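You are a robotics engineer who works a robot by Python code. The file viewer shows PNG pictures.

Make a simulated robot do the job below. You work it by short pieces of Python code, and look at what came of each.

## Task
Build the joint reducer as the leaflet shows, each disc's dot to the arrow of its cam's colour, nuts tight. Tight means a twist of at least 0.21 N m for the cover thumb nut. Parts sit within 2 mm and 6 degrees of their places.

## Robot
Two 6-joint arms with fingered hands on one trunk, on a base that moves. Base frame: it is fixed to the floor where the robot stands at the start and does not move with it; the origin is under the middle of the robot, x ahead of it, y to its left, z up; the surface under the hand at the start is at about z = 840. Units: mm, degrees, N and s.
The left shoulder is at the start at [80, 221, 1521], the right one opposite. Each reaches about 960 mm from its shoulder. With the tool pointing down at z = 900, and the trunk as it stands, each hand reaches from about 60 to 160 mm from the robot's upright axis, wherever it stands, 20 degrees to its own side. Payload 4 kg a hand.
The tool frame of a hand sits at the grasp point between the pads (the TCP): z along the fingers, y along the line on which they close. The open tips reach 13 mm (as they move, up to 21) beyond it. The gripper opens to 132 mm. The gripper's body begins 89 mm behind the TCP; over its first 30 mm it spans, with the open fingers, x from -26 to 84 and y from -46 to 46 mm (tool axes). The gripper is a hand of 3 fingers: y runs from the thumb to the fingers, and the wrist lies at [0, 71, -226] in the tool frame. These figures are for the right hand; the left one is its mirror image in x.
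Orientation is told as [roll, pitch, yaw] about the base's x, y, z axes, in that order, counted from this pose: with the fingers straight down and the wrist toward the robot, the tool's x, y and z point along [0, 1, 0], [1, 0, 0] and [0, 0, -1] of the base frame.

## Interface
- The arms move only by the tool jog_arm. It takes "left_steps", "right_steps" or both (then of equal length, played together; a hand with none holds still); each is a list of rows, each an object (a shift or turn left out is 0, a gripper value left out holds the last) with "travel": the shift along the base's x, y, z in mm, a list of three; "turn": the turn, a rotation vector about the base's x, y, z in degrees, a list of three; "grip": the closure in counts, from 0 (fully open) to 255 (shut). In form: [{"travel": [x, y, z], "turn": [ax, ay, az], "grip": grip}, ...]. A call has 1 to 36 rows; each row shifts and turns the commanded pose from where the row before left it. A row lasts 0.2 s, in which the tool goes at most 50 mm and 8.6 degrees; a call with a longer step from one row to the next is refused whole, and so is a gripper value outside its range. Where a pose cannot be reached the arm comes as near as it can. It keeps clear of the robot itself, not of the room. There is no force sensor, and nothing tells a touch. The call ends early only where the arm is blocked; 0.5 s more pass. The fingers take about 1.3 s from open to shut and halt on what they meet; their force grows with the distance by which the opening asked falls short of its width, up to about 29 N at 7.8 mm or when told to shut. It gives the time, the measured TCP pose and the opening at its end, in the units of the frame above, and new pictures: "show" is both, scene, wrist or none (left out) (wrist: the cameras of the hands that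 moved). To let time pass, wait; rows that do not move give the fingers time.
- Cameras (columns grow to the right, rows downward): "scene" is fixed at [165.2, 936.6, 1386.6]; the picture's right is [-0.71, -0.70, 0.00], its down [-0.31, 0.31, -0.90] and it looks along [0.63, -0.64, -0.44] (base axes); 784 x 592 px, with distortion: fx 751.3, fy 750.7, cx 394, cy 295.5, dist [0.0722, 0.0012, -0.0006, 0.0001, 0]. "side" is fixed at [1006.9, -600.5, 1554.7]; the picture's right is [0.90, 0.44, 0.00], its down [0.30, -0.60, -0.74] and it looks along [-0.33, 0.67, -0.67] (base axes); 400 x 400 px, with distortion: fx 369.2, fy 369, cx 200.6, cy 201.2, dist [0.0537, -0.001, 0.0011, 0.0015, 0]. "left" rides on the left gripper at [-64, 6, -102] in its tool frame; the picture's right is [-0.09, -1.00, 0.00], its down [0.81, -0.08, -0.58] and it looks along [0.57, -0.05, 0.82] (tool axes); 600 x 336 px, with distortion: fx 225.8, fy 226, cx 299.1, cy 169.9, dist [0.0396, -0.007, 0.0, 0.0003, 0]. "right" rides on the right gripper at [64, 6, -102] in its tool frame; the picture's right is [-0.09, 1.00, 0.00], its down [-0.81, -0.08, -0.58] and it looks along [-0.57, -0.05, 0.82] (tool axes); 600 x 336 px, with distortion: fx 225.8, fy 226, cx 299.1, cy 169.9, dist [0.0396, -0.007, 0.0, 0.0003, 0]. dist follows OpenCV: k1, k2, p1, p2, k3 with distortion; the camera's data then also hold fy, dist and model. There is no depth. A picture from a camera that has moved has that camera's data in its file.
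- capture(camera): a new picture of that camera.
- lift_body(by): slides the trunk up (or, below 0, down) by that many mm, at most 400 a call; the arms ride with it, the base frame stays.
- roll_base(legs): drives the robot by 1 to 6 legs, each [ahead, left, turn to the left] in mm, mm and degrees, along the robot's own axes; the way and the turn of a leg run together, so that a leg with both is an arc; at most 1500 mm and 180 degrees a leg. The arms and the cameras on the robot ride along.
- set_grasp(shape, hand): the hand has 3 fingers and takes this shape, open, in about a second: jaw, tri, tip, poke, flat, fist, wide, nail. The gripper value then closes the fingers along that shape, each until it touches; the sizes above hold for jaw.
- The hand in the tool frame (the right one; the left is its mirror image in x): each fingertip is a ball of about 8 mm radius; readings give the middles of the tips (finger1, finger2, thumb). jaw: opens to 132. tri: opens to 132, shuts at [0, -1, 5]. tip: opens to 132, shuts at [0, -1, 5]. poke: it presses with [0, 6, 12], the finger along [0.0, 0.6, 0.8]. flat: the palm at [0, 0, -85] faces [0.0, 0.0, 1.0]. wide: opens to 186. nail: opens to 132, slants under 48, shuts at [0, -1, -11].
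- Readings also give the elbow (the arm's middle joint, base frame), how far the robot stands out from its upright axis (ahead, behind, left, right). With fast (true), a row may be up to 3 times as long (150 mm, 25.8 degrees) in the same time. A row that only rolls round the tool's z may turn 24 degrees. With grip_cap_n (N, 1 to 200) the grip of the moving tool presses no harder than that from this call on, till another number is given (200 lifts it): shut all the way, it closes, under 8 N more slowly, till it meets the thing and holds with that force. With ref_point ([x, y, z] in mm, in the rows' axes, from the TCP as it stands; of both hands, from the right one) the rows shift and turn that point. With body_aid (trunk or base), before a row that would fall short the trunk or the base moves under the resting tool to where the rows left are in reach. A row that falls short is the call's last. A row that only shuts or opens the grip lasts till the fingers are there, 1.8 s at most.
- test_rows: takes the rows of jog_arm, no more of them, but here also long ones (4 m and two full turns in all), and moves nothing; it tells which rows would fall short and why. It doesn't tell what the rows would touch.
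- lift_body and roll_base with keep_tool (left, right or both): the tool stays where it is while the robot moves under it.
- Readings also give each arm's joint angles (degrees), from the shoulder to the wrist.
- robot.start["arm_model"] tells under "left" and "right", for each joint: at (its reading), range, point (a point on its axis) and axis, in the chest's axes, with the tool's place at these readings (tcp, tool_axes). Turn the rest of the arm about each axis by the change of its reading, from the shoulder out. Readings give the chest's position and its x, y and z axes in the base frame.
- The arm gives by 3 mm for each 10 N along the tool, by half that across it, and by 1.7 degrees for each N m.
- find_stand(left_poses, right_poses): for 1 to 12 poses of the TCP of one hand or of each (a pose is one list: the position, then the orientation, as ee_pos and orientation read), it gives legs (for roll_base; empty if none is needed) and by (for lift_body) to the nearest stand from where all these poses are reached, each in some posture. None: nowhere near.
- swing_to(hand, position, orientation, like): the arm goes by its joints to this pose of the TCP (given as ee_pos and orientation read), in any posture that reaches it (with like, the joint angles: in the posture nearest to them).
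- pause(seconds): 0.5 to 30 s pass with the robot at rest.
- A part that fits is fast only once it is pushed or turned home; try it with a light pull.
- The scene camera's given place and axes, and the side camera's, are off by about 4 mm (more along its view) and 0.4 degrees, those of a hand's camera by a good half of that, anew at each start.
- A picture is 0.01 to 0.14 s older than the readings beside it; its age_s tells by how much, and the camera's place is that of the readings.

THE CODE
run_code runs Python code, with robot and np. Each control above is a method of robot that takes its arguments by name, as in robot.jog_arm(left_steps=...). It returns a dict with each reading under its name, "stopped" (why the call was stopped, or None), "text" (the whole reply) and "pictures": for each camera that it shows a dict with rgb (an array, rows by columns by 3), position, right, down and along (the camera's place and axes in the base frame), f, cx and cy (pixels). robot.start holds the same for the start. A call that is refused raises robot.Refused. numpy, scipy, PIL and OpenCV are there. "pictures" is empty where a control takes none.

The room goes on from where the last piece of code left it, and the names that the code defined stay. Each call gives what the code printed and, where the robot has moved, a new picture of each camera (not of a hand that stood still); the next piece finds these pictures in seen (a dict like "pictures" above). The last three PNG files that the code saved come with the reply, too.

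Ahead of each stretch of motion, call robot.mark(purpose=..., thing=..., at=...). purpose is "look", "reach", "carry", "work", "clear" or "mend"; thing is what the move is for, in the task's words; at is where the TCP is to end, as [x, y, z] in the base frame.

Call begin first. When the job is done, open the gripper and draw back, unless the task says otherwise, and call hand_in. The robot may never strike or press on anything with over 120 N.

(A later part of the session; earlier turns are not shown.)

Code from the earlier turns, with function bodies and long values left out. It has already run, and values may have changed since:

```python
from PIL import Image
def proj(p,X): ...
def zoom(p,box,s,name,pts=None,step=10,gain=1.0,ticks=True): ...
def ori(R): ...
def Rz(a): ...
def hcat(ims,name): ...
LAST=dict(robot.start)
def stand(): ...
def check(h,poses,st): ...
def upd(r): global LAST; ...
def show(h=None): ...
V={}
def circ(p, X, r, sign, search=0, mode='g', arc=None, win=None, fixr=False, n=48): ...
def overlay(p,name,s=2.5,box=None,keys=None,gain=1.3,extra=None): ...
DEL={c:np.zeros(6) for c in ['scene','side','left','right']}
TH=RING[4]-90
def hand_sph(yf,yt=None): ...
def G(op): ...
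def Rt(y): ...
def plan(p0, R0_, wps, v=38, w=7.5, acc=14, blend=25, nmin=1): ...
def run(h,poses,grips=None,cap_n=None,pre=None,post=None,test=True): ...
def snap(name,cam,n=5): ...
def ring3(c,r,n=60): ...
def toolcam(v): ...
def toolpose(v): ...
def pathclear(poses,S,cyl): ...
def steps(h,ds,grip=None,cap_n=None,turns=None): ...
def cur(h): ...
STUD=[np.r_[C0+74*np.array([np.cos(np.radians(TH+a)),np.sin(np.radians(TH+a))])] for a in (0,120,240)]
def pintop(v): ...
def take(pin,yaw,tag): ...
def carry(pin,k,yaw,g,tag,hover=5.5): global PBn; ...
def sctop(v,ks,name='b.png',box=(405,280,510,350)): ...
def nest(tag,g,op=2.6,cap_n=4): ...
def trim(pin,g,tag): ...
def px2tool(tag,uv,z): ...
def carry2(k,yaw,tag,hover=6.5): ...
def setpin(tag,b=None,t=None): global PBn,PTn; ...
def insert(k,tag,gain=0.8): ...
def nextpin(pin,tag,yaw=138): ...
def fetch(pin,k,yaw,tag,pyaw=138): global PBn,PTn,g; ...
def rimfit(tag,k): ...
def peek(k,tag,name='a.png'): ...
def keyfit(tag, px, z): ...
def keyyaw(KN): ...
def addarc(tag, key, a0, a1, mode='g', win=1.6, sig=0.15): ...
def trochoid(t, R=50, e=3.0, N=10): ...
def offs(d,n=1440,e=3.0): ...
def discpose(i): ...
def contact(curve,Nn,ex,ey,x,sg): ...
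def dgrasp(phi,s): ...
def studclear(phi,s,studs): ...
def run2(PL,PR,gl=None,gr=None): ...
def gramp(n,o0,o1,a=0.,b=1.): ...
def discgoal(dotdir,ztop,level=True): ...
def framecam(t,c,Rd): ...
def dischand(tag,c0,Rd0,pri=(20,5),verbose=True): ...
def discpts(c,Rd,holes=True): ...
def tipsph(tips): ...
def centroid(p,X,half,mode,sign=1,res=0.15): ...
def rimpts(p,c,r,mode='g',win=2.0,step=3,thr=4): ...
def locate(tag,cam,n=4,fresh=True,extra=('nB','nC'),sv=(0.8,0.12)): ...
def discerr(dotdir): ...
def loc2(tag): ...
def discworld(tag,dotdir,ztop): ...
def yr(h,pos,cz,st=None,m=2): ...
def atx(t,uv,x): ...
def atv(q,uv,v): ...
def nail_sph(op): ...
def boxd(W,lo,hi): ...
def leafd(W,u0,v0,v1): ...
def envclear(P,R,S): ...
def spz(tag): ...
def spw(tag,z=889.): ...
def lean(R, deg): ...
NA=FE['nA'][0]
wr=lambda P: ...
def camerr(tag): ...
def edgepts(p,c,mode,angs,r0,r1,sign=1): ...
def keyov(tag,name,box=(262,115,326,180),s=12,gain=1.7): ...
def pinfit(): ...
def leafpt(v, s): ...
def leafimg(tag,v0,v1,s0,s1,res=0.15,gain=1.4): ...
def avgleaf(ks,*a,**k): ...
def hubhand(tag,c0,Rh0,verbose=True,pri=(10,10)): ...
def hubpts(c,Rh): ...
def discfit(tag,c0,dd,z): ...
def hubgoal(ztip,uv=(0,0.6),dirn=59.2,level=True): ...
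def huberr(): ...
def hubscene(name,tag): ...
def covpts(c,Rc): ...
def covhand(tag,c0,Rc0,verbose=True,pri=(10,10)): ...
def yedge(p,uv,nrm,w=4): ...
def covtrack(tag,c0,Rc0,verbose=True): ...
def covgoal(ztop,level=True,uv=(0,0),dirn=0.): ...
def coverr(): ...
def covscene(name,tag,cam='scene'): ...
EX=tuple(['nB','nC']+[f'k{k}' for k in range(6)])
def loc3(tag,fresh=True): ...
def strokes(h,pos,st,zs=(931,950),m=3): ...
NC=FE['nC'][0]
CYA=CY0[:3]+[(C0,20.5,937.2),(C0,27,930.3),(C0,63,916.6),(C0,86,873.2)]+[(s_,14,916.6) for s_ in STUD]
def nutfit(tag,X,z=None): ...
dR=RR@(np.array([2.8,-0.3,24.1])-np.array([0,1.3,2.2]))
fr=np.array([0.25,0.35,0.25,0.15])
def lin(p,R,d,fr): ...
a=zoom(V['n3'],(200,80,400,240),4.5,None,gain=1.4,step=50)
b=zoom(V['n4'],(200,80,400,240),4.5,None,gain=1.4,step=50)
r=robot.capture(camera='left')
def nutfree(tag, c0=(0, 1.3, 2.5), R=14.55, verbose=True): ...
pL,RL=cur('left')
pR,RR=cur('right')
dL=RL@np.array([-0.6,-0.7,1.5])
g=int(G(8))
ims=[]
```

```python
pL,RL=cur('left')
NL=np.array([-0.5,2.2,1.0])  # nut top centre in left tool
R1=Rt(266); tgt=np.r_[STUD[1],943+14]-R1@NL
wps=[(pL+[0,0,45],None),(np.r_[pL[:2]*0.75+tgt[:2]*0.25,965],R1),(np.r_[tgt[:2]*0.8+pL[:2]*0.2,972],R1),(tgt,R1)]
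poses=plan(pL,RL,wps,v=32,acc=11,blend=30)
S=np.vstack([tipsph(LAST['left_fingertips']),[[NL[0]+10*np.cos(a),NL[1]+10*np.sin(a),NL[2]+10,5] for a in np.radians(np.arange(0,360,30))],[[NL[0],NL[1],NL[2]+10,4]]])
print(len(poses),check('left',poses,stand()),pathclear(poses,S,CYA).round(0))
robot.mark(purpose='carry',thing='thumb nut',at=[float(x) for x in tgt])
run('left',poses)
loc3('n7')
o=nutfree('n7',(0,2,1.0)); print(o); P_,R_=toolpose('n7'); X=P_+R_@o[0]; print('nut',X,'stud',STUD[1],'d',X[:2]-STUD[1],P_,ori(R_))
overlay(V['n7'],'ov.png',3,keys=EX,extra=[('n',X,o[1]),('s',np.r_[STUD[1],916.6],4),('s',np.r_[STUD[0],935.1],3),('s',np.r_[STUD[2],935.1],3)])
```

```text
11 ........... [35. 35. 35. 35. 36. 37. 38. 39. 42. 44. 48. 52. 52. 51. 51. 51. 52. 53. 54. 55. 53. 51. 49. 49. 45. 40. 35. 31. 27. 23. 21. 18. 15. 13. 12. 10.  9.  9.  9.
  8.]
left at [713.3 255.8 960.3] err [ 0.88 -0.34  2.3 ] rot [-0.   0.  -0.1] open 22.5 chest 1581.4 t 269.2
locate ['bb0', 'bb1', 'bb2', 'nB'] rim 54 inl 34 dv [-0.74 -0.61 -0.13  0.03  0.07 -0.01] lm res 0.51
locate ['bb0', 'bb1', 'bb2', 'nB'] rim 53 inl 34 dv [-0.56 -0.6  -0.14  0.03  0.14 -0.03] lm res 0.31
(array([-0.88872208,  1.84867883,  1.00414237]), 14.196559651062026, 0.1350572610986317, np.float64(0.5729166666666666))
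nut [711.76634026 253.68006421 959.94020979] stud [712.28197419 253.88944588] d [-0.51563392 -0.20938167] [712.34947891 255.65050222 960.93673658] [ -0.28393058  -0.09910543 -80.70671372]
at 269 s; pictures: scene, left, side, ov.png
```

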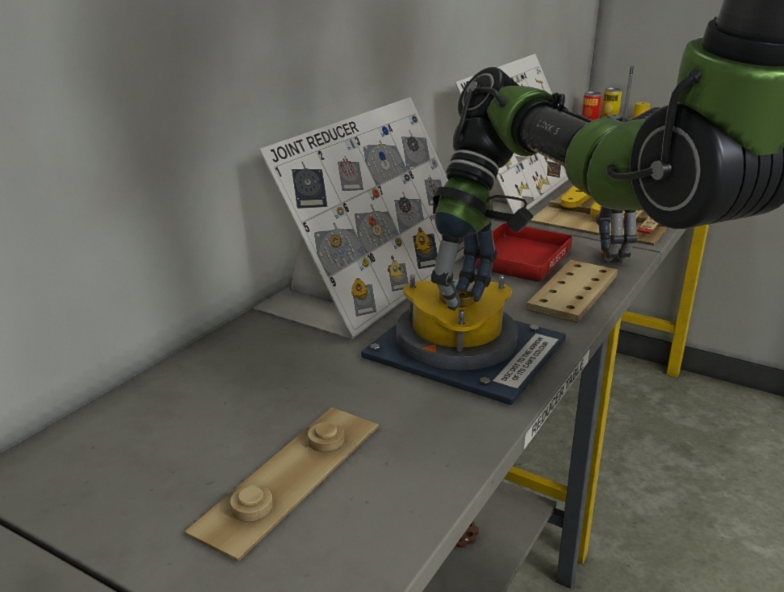

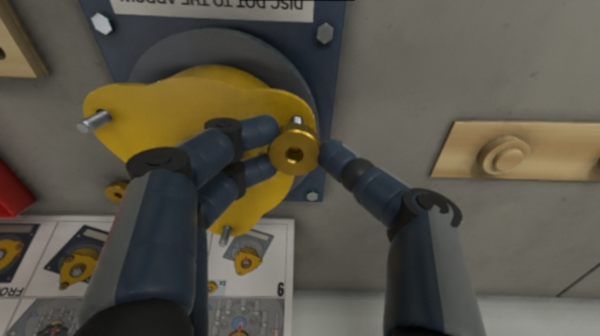

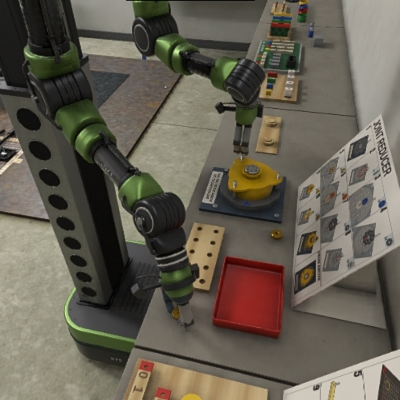

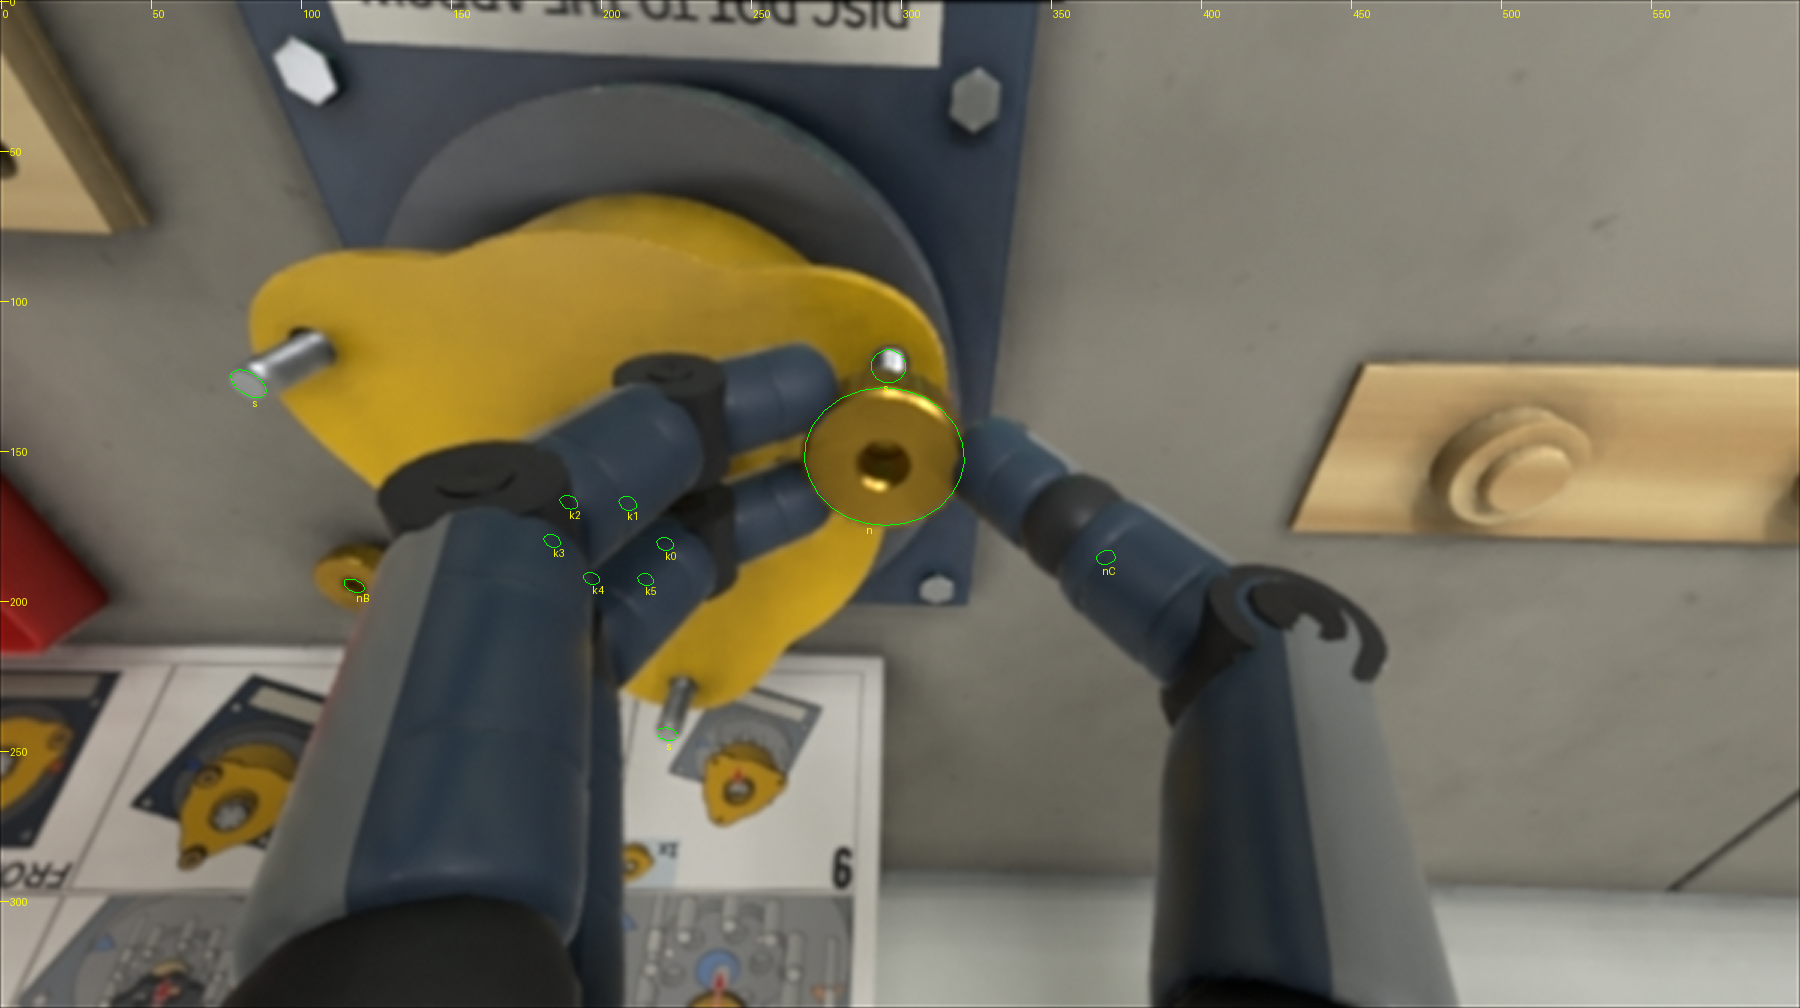

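```python
EX=[k for k in EX if k!='nC']
ims=[]
for t in('n5','n7'):
    tc=toolcam(t); c=np.array([-0.3,2.1,1.0])
    ims.append(zoom(V[t],(250,105,340,190),8,None,gain=1.5,pts=proj(tc,np.vstack([ring3(c,14.55,40),ring3(c,4.9,20),ring3(c+[0,0,14],14.55,30)]))))
hcat(ims,'hh.png')
snap('sc41','scene',10); P_,R_=toolpose('n7'); X=P_+R_@np.array([-0.3,2.1,1.0])
pts=np.vstack([ring3(X,14.55,30),ring3(X-[0,0,14],14.55,30)]+[ring3(np.r_[s_[:2],935.1],3,10) for s_ in STUD])
a=zoom(V['sc41'],(430,275,500,335),12,None,gain=2,pts=proj(V['sc41'],pts)); b=zoom(V['sc41'],(430,275,500,335),12,None,gain=2); hcat([a,b],'sc.png'); show('left')
```

```text
left [713.3, 255.8, 960.3] [0.0, 0.0, -80.7] open 22.5 [[-12.1, 18.8, 5.0], [11.6, 19.6, 4.7], [-0.1, -18.1, 3.1]] [-35.4, 1.2, 0.0, 91.6, -36.2, -111.6, -67.0]
t 269.2 stop None base [336.0, 94.4, 13.6] chest [337.9, 96.4, 1581.4]
at 269 s; pictures: hh.png, sc.png
```

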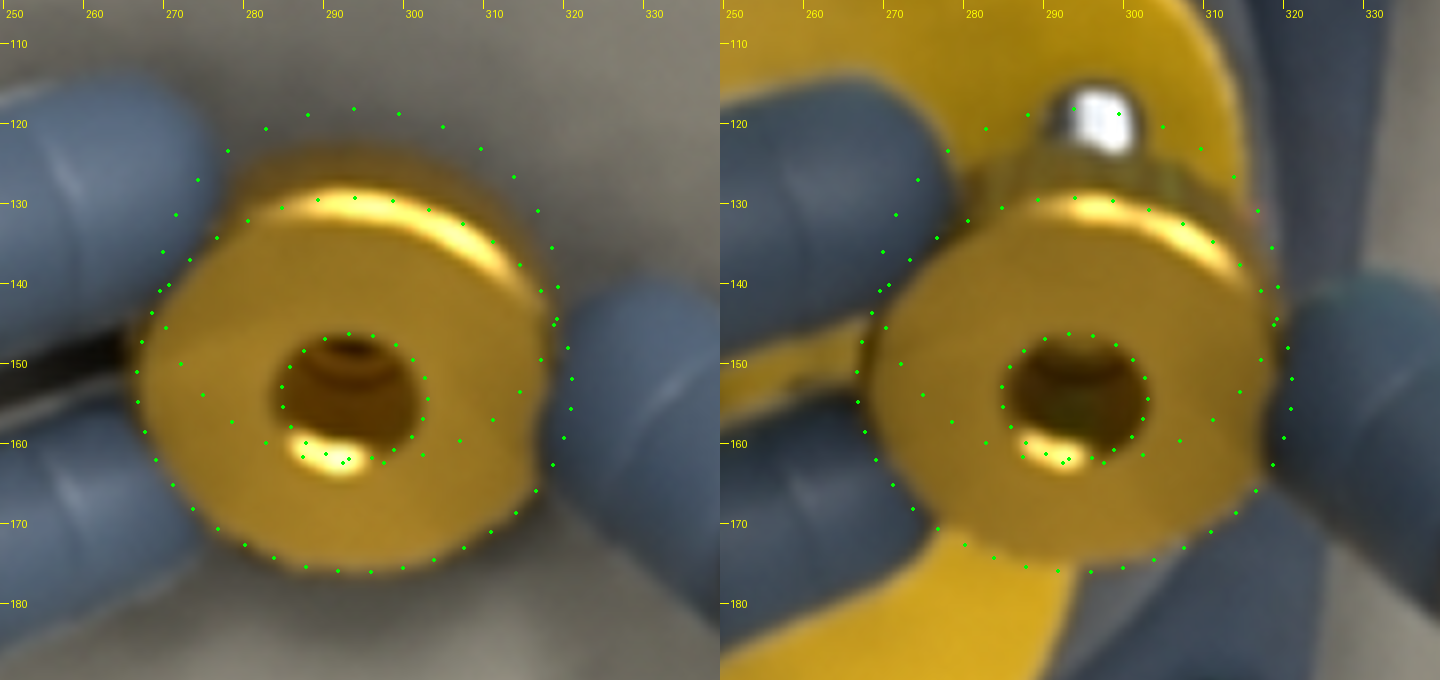

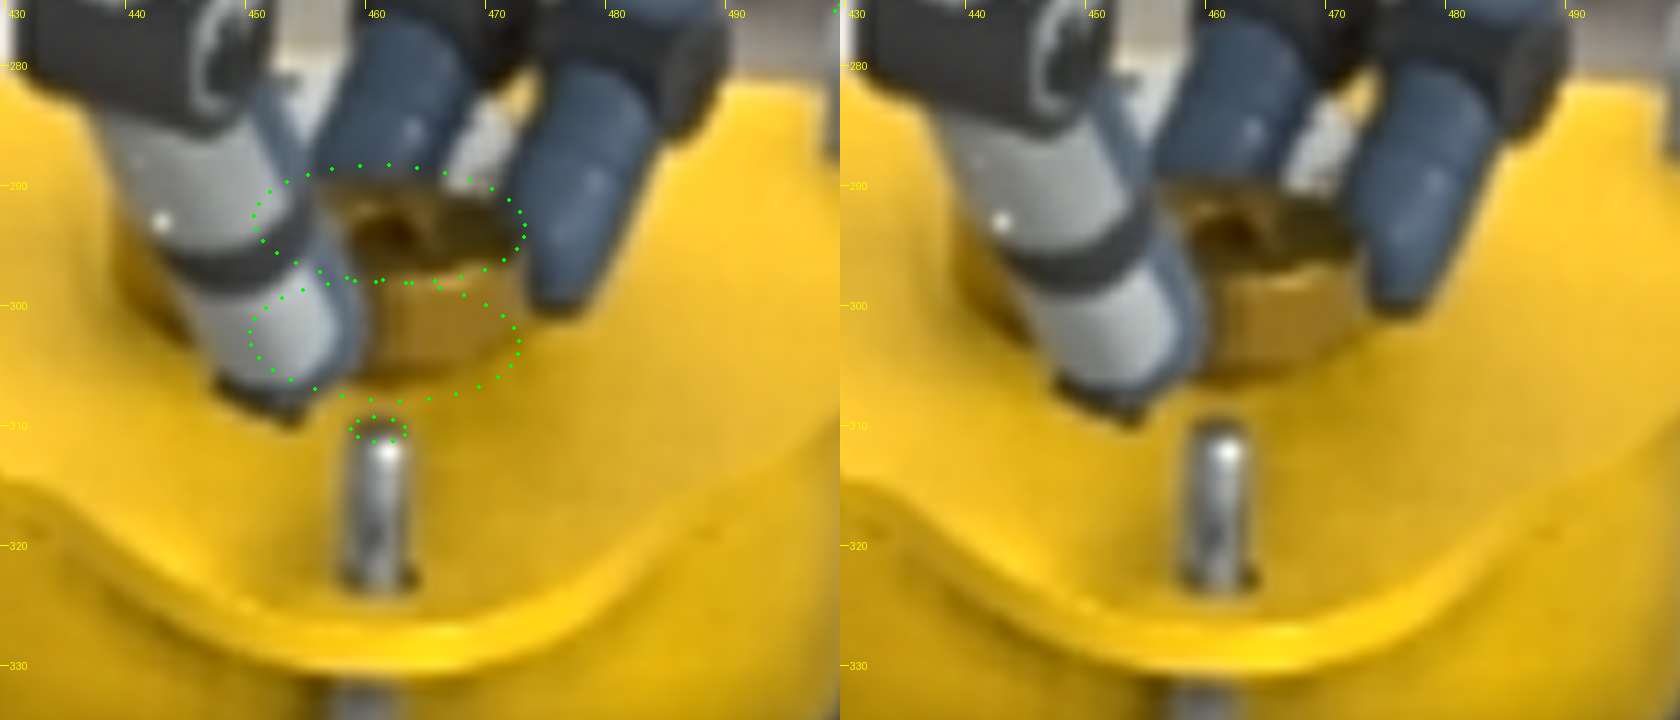

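```python
NL=np.array([-0.3,2.0,1.0]); P_,R_=toolpose('n7'); X=P_+R_@NL; d=np.r_[STUD[1]-X[:2],-13.5]; print(d)
robot.mark(purpose='carry',thing='thumb nut',at=[float(x) for x in P_+d])
steps('left',[np.r_[d[:2]*0.5,-4],np.r_[d[:2]*0.3,-4],[0,0,-3],[0,0,-2.5]])
def nutview(tag,cam,stud,c,name='hh.png',sc='scene',prev=None):
    if cam=='left': loc3(tag)
    else:
        snap(tag,'right',6)
        for i in range(2): locate(tag,'right',fresh=False,extra=EX)
    P_,R_=toolpose(tag); X=P_+R_@c; tc=toolcam(tag)
    print('tool',P_.round(2),ori(R_).round(2),'nut top if not slipped',X.round(2),'d',(X[:2]-STUD[stud]).round(2))
    pts=proj(tc,np.vstack([ring3(c,14.55,40),ring3(c,4.9,20)])); u=proj(tc,c)[0]; box=(int(u[0])-45,int(u[1])-50,int(u[0])+45,int(u[1])+35)
    ims=[zoom(V[tag],box,8,None,gain=1.5,pts=pts)]
    if prev: ims.insert(0,zoom(V[prev],box,8,None,gain=1.5,pts=pts))
    s=tag+'s'; snap(s,sc,10); u=proj(V[s],np.r_[STUD[stud],933])[0]; hw=30 if sc=='scene' else 20
    ims.append(zoom(V[s],(int(u[0])-hw,int(u[1])-hw,int(u[0])+hw,int(u[1])+hw),340/hw,None,gain=2,pts=proj(V[s],np.vstack([ring3(X,14.55,24),ring3(X-[0,0,10],14.55,24)]))))
    hcat(ims,name)
nutview('n8','left',1,NL,prev='n7')
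```

```text
[ -0.0898103    0.26364057 -13.5       ]
moved [  0.3  -1.3 -14.4] asked [ -0.1   0.2 -13.5] at [712.6 254.4 946.5] open 22.5 
locate ['bb0', 'bb1', 'bb2', 'nB'] rim 53 inl 35 dv [ 0.25  0.05  0.74  0.04 -0.03  0.04] lm res 0.34
locate ['bb0', 'bb1', 'bb2', 'nB'] rim 52 inl 34 dv [ 0.24  0.09  0.73  0.03 -0.02  0.04] lm res 0.32
tool [712.47 254.99 947.5 ] [ -0.38  -0.06 -80.7 ] nut top if not slipped [712.49 252.97 946.51] d [ 0.2  -0.92]
at 270 s; pictures: scene, left, side
```

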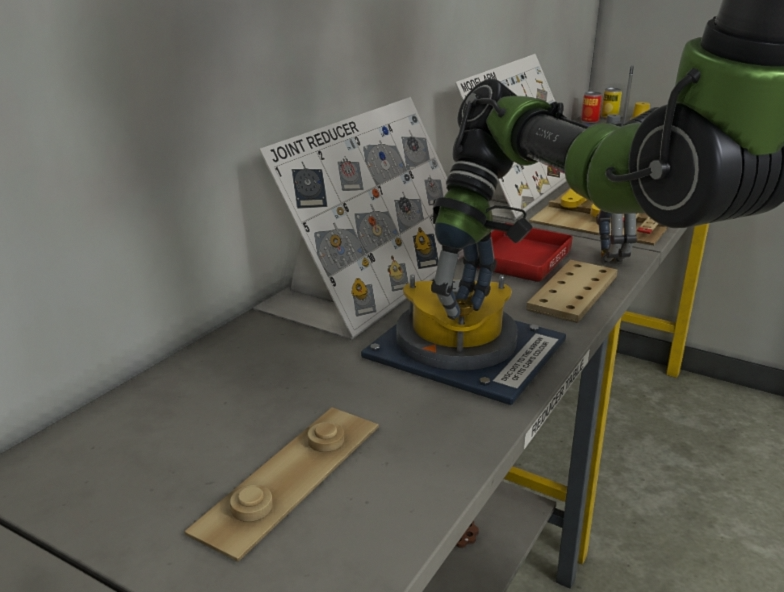

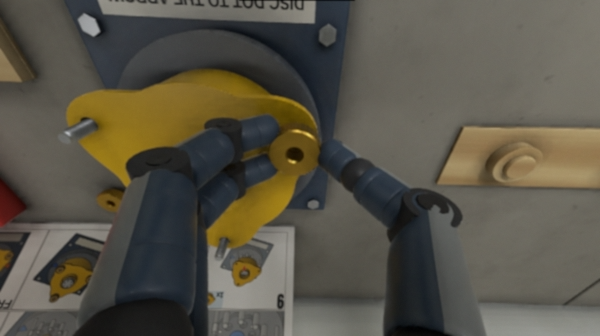

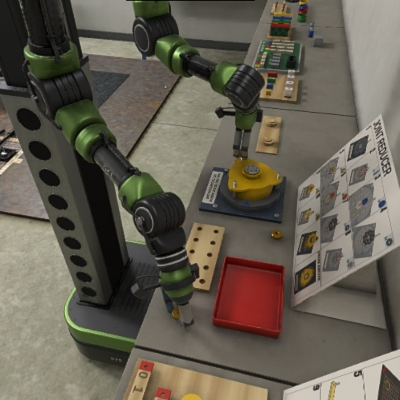

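View hh.png

```text
The path hh.png is not an absolute path, it should start with `/`. Maybe you meant /hh.png?
```

```python
import os; print(os.getcwd()); Image.open('hh.png').save('h2.png')
```

```text
/workdir/runs/start0
at 270 s; pictures: none, as the robot has not moved
```

```python
im=Image.open('hh.png'); print(im.size); im.resize((int(im.width*0.85),int(im.height*0.85))).save('h3.png')
```

```text
(2120, 680)
at 270 s; pictures: h3.png
```

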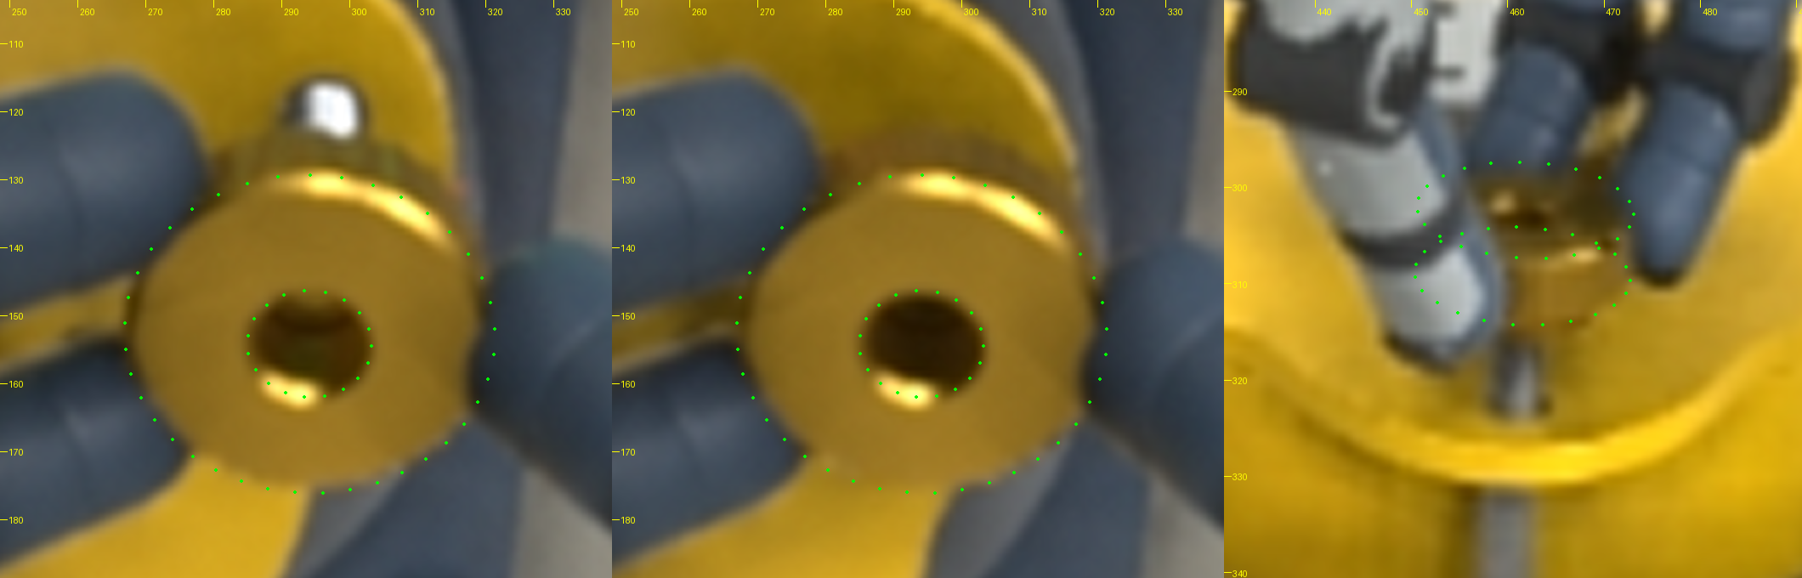

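```python
def hcat(ims,name):
    W=sum(i.width for i in ims);Hh=max(i.height for i in ims); o=Image.new('RGB',(W,Hh)); x=0
    for i in ims: o.paste(i,(x,0)); x+=i.width
    if W>1850: o=o.resize((1850,int(Hh*1850/W)),Image.LANCZOS)
    o.save(name)
robot.mark(purpose='carry',thing='thumb nut',at=[712.4,255.5,942.5])
steps('left',[[0,0.3,-2],[0,0.2,-2],[0,0,-1]])
nutview('n9','left',1,NL,prev='n8')
```

```text
moved [-0.3  0.5 -5.4] asked [ 0.   0.5 -5. ] at [712.2 255.5 942.1] open 22.5 
locate ['bb0', 'bb1', 'bb2', 'nB'] rim 52 inl 39 dv [-0.44  0.15  0.8  -0.02  0.08  0.07] lm res 0.27
locate ['bb0', 'bb1', 'bb2', 'nB'] rim 48 inl 38 dv [-0.54  0.19  0.76 -0.03  0.06  0.07] lm res 0.24
tool [712.04 255.24 941.87] [ -0.25  -0.15 -80.72] nut top if not slipped [712.07 253.22 940.88] d [-0.22 -0.67]
at 271 s; pictures: scene, left, side, hh.png
```

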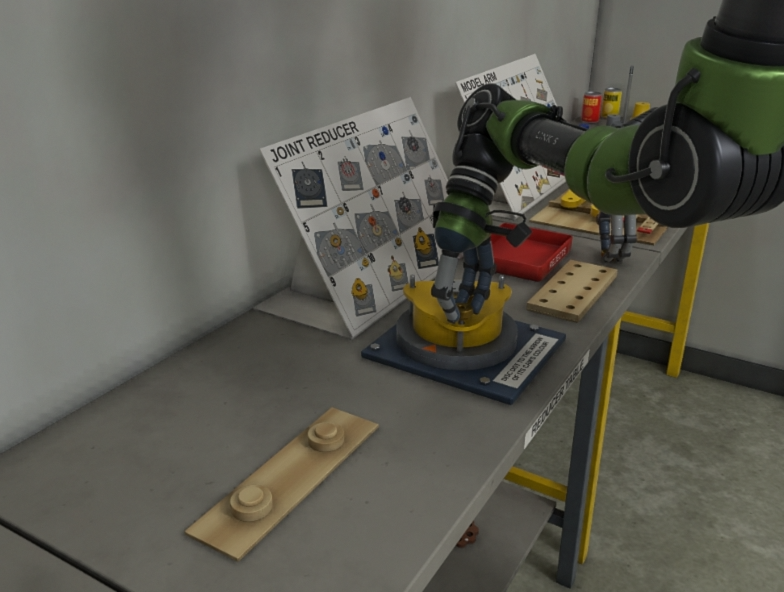

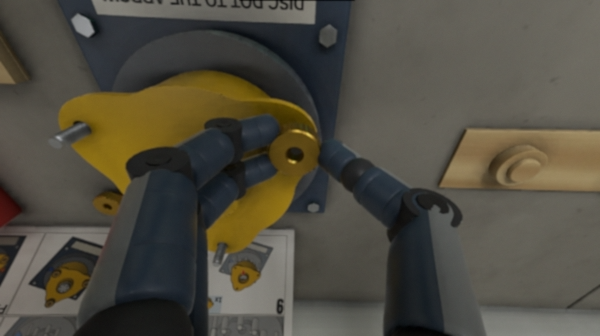

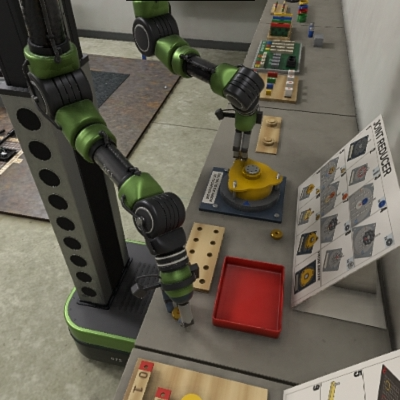

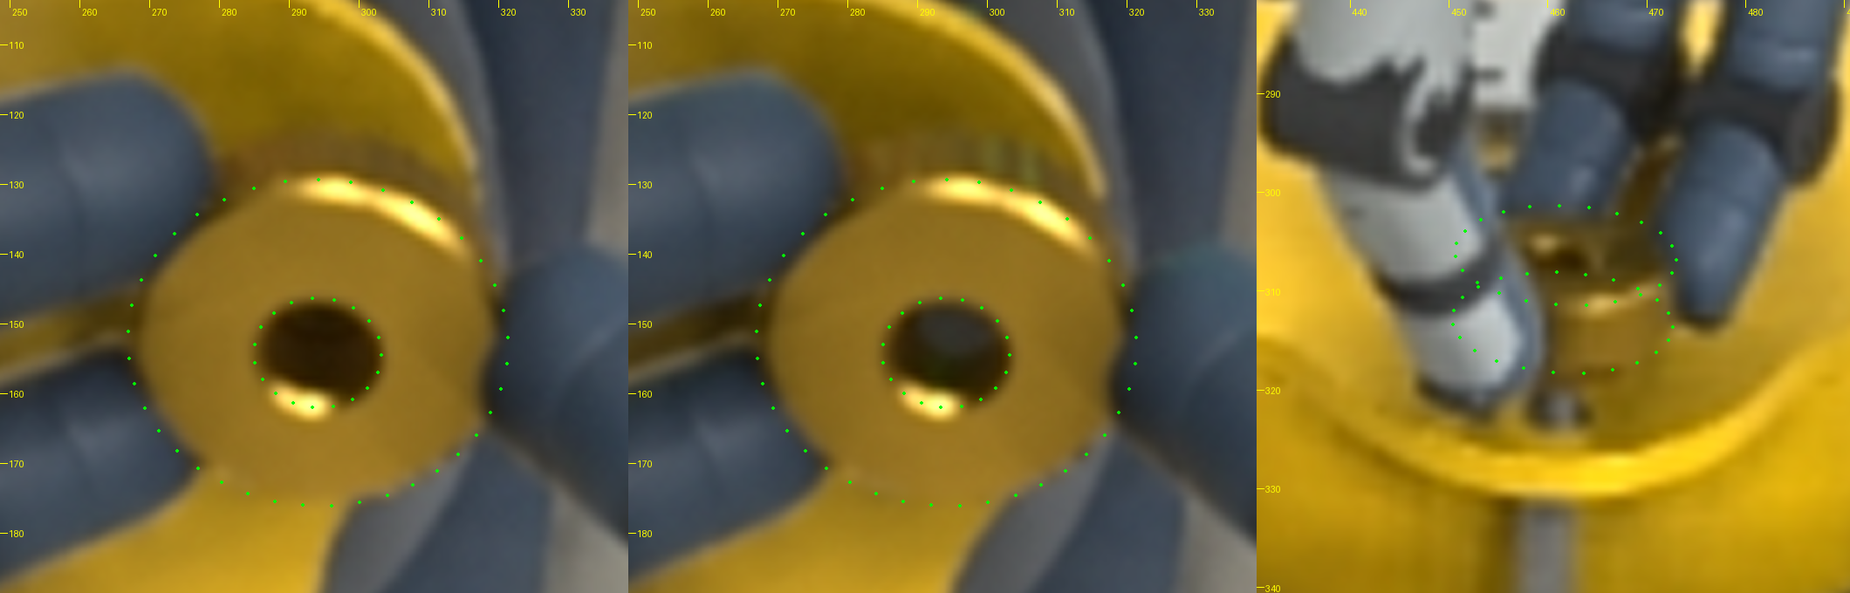

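```python
robot.mark(purpose='carry',thing='thumb nut',at=[712.2,255.6,935.4])
steps('left',[[0,0.2,-2.5],[0,0.1,-2.5],[0,0,-1.5]])
nutview('n10','left',1,NL,prev='n9')
```

```text
moved [ 1.1  0.1 -6.1] asked [ 0.   0.3 -6.5] at [713.1 255.3 935.8] open 24.0 
locate ['bb0', 'bb1', 'bb2', 'nB'] rim 50 inl 41 dv [ 0.15 -0.33 -0.28 -0.03  0.06 -0.07] lm res 0.24
locate ['bb0', 'bb1', 'bb2', 'nB'] rim 52 inl 42 dv [ 0.15 -0.34 -0.28 -0.03  0.07 -0.07] lm res 0.24
tool [712.14 255.39 936.18] [ -0.29  -0.13 -80.66] nut top if not slipped [712.17 253.36 935.19] d [-0.12 -0.52]
at 273 s; pictures: scene, left, side, hh.png
```

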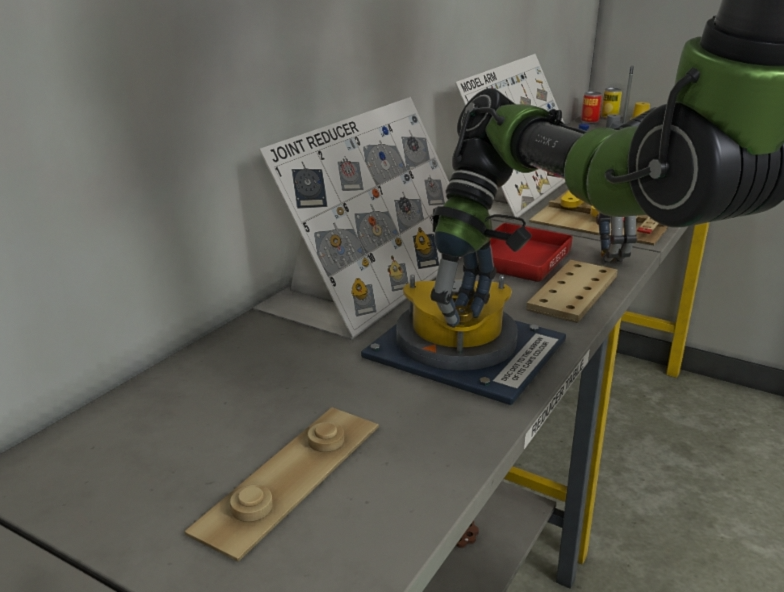

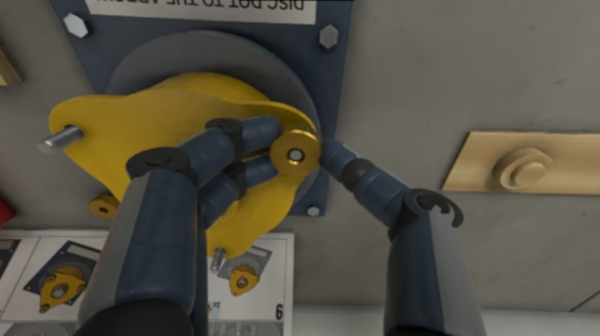

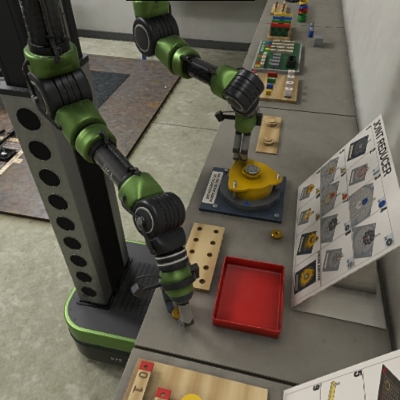

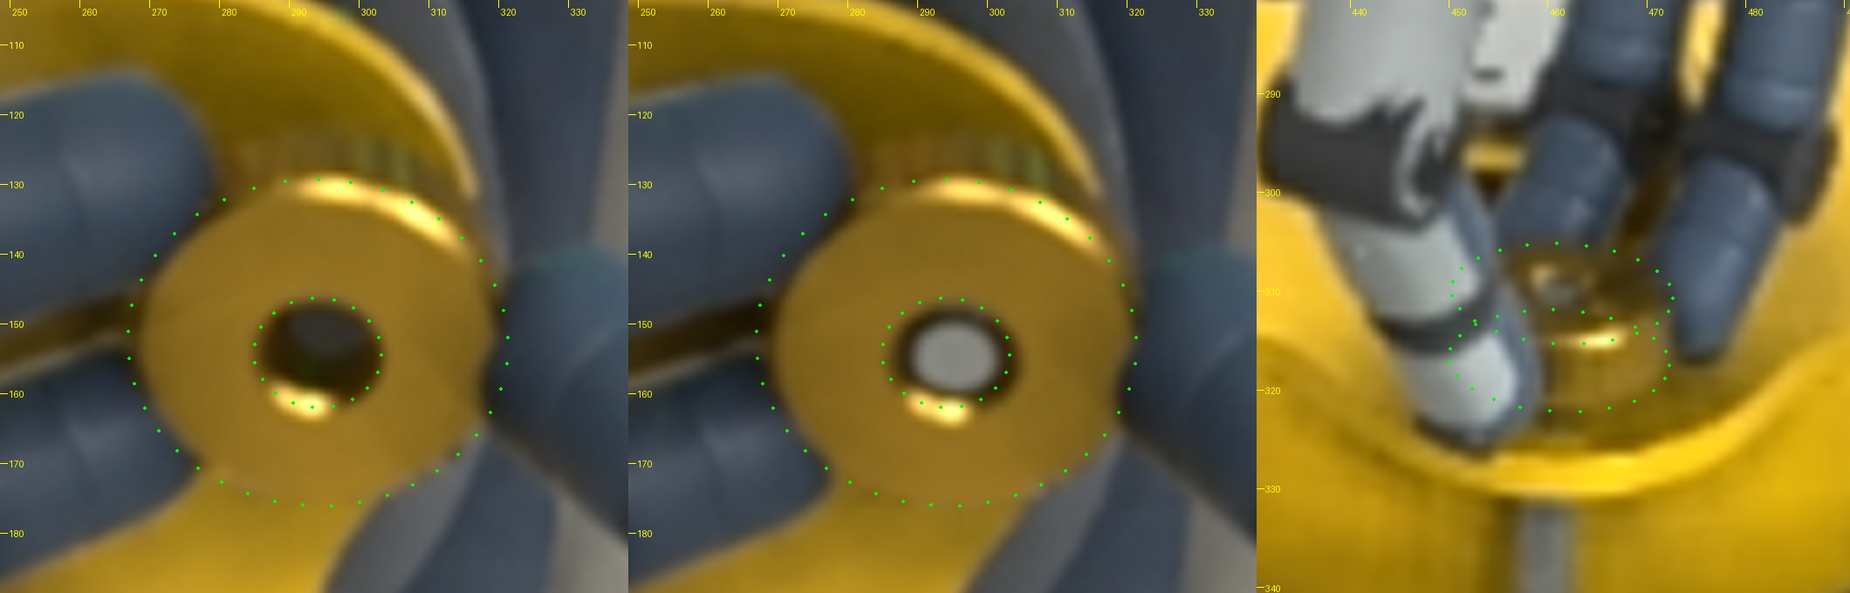

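```python
def tyaw(R): return (ori(R)[2]-TH)%360
def twist_rows(h,ang,c,dz=0.,w=8.5,d0=None):
    # turn about the vertical through tool point c; ang<0 clockwise
    p,R=cur(h); n=int(np.ceil(abs(ang)/w))+1; sp=np.ones(n); sp[[0,-1]]=0.5; s=np.r_[0,np.cumsum(sp)]/sp.sum()
    A=p+R@np.array([c[0],c[1],0]); d0=np.zeros(3) if d0 is None else np.asarray(d0,float)
    return [(A+Rz(ang*t)@(p-A)+np.array([0,0,dz*t])+d0*min(1,t*3),Rz(ang*t)@R) for t in s]
print(tyaw(cur('left')[1]))
poses=twist_rows('left',-101,(0,1.4),dz=-0.8)
print(check('left',poses,stand()))
robot.mark(purpose='work',thing='thumb nut',at=[float(x) for x in poses[-1][0]])
run('left',poses); show('left')
NL=np.array([0,1.3,0.6]); nutview('n11','left',1,NL,prev='n10')
```

```text
265.94253313356876
..............
left at [714.3 254.  935.5] err [0.53 0.03 0.12] rot [-0.69  0.08  0.16] open 23.0 chest 1582.8 t 275.7
left [714.3, 254.0, 935.5] [0.4, -0.2, 178.5] open 23.0 [[-11.9, 18.3, 4.5], [12.1, 17.7, 3.9], [-0.4, -17.7, 3.3]] [-28.3, -13.1, 0.0, 101.6, -10.7, -49.8, -162.7]
t 275.7 stop None base [336.0, 94.4, 13.6] chest [337.2, 96.4, 1582.8]
locate ['ao', 'bb0', 'bb1', 'k0', 'k1', 'k2', 'k3', 'k4'] rim 56 inl 44 dv [-0.57  1.61  0.47  0.01  0.01  0.03] lm res 0.52
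locate ['ao', 'bb0', 'bb1', 'k0', 'k1', 'k2', 'k3', 'k4'] rim 54 inl 42 dv [-0.54  1.52  0.51  0.04  0.02  0.04] lm res 0.46
tool [714.92 253.85 935.87] [  0.08  -0.31 178.49] nut top if not slipped [713.62 253.88 935.28] d [ 1.34 -0.  ]
at 276 s; pictures: scene, left, side, hh.png
```

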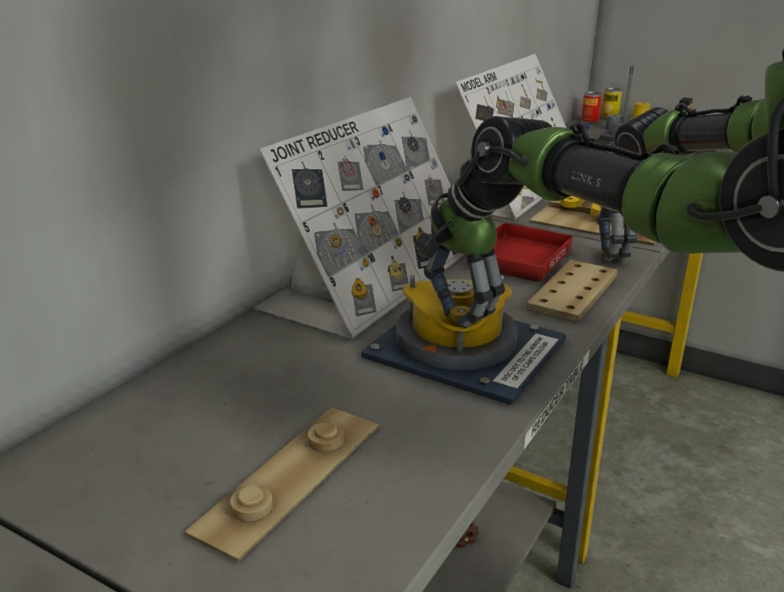

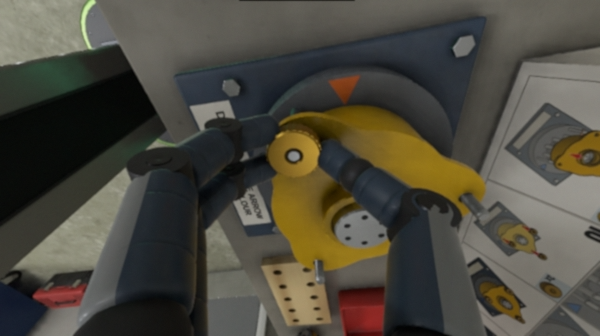

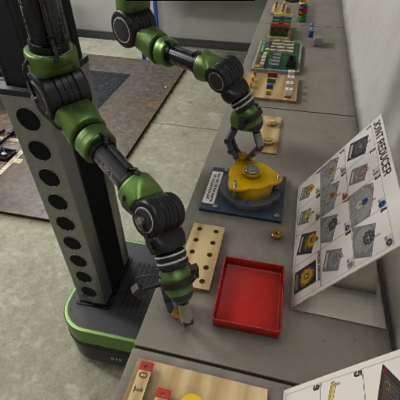

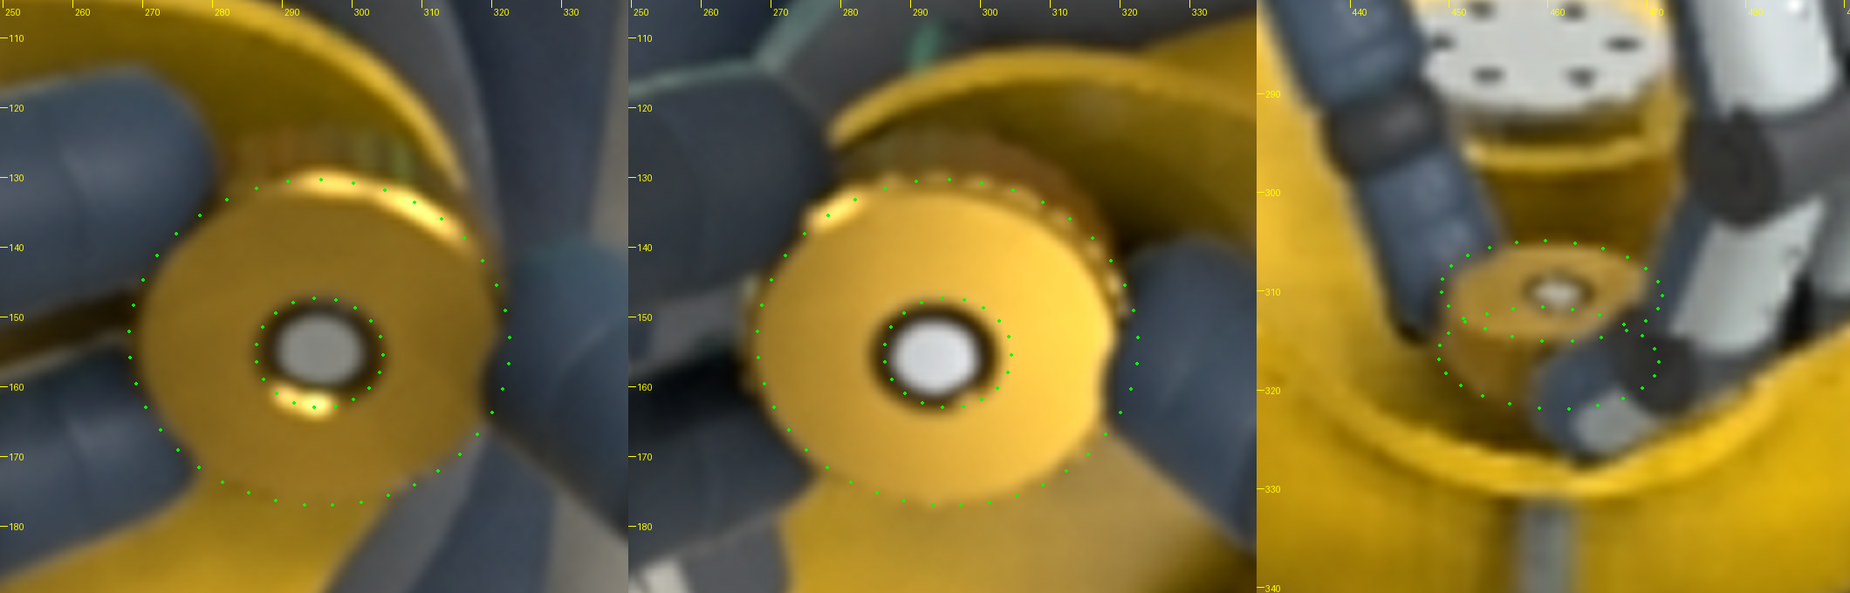

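```python
def nuth(tag,stud,z0=935,verbose=True):
    p=V[tag]; S=np.r_[STUD[stud],935.1]
    s=circ(p,S,3.1,1,search=2.5,mode='g',win=0.9)
    Sc=s[0]; out=[]
    X0=np.r_[Sc[:2],z0]
    o=circ(p,X0,14.2,1,search=1.5,mode='y',win=1.3,n=96)
    o2=circ(p,X0,14.0,1,search=1.5,mode='g',win=1.0,n=96)
    hh=circ(p,X0,4.9,-1,search=0,mode='y',win=0.9)
    res=[]
    for q in (o,o2,hh):
        d=q[0]-p['position']; e=d[:2]/np.linalg.norm(d[:2]); t=((Sc[:2]-p['position'][:2])@e)/(d[:2]@e); X=p['position']+d*t
        res.append((round(X[2],2),round(q[1]*t,2),round(float(np.cross(e,X[:2]-Sc[:2])),2),round(q[3],2)))
    if verbose: print(tag,'stud',(Sc[:2]-S[:2]).round(2),round(s[1],2),'(z,r,side,inl) outerY/outerG/hole',res)
    return res,Sc
for t in('n10','n11'): nuth(t,1)
a=zoom(V['n10'],(280,141,310,171),25,None,gain=1.5); b=zoom(V['n11'],(278,141,308,171),25,None,gain=1.1); hcat([a,b],'hh.png')
```

```text
n10 stud [0.07 0.2 ] 3.07 (z,r,side,inl) outerY/outerG/hole [(np.float64(934.27), np.float64(14.54), 0.18, np.float64(0.52)), (np.float64(935.15), np.float64(14.5), 0.68, np.float64(0.52)), (np.float64(934.43), np.float64(4.34), 0.1, np.float64(1.0))]
n11 stud [ 0.32 -0.48] 3.14 (z,r,side,inl) outerY/outerG/hole [(np.float64(934.63), np.float64(14.36), -0.08, np.float64(0.61)), (np.float64(935.28), np.float64(13.78), -0.06, np.float64(0.78)), (np.float64(934.83), np.float64(4.58), -0.02, np.float64(1.0))]
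at 276 s; pictures: hh.png
```

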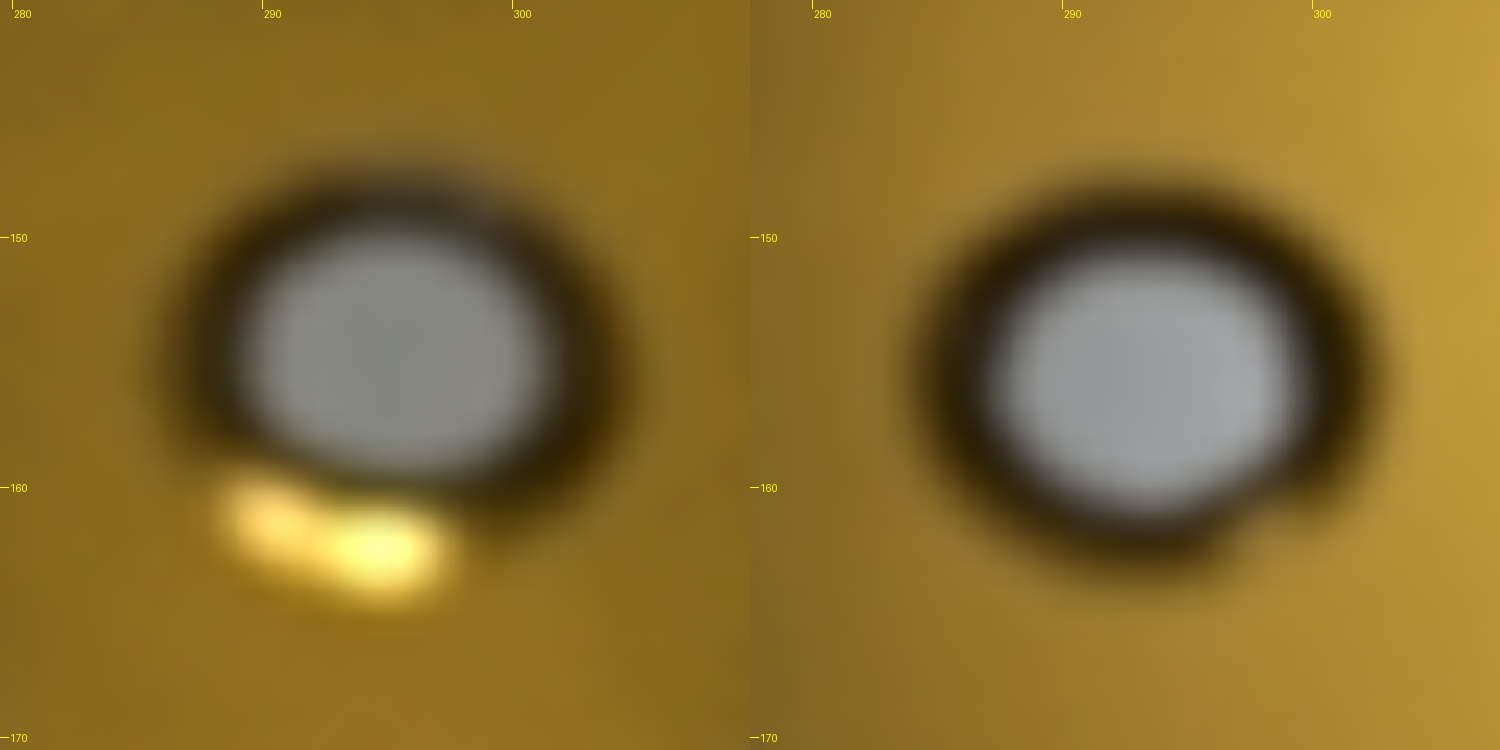

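```python
P_,R_=toolpose('n11'); Sc=nuth('n11',1,verbose=False)[1]; cc=R_.T@(Sc-P_); print('stud in tool',cc, cur('left')[0])
# return stroke about the stud's axis, ending with the stud at (0,1.8) in the tool
p,R=cur('left'); Rend=Rz(101)@R
d0=Rend@np.array([cc[0]-0,cc[1]-1.8,0]); d0[2]=0
poses=twist_rows('left',101,cc,dz=0,w=15,d0=d0); print(len(poses),d0,check('left',poses,stand()))
print(pathclear(poses,hand_sph(26),[c for i,c in enumerate(CYA) if i not in(1,)]).min())
robot.mark(purpose='work',thing='thumb nut',at=[float(x) for x in poses[-1][0]])
try:
    run('left',poses,pre=[{'grip':int(G(36))}])
except robot.Refused as e: print('refused',e)
show('left'); nutview('n12','left',1,np.array([0,1.8,0.6]),prev='n10'); nuth('n12',1)
```

```text
stud in tool [0.50564599 2.30125403 0.78124069] [714.92245504 253.8511511  935.86811224]
9 [ 0.581372   -0.41100907  0.        ] .........
5.622589307940075
left at [711.5 256.4 934.1] err [-0.81  1.22 -1.77] rot [0.21 0.01 0.01] open 36.1 chest 1582.6 t 278.8
left [711.5, 256.4, 934.1] [0.1, -0.1, -80.5] open 36.1 [[-11.9, 26.7, 5.0], [12.1, 26.8, 4.5], [-0.4, -26.4, 4.0]] [-35.4, 1.4, 0.0, 86.9, -35.2, -107.8, -63.8]
t 278.8 stop None base [336.0, 94.4, 13.6] chest [338.0, 96.5, 1582.6]
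locate ['bb0', 'bb1', 'bb2', 'nB'] rim 53 inl 42 dv [-0.34  0.22  0.31 -0.01  0.06  0.04] lm res 0.32
locate ['bb0', 'bb1', 'bb2', 'nB'] rim 51 inl 40 dv [-0.36  0.23  0.29 -0.01  0.06  0.04] lm res 0.32
tool [711.77 255.92 933.76] [ -0.01  -0.16 -80.45] nut top if not slipped [712.07 254.15 933.17] d [-0.21  0.26]
n12 stud [0.16 0.15] 3.05 (z,r,side,inl) outerY/outerG/hole [(np.float64(933.93), np.float64(14.36), 0.53, np.float64(0.51)), (np.float64(935.26), np.float64(14.25), 0.59, np.float64(0.43)), (np.float64(934.24), np.float64(4.39), 0.12, np.float64(1.0))]
at 279 s; pictures: scene, left, side, hh.png
```

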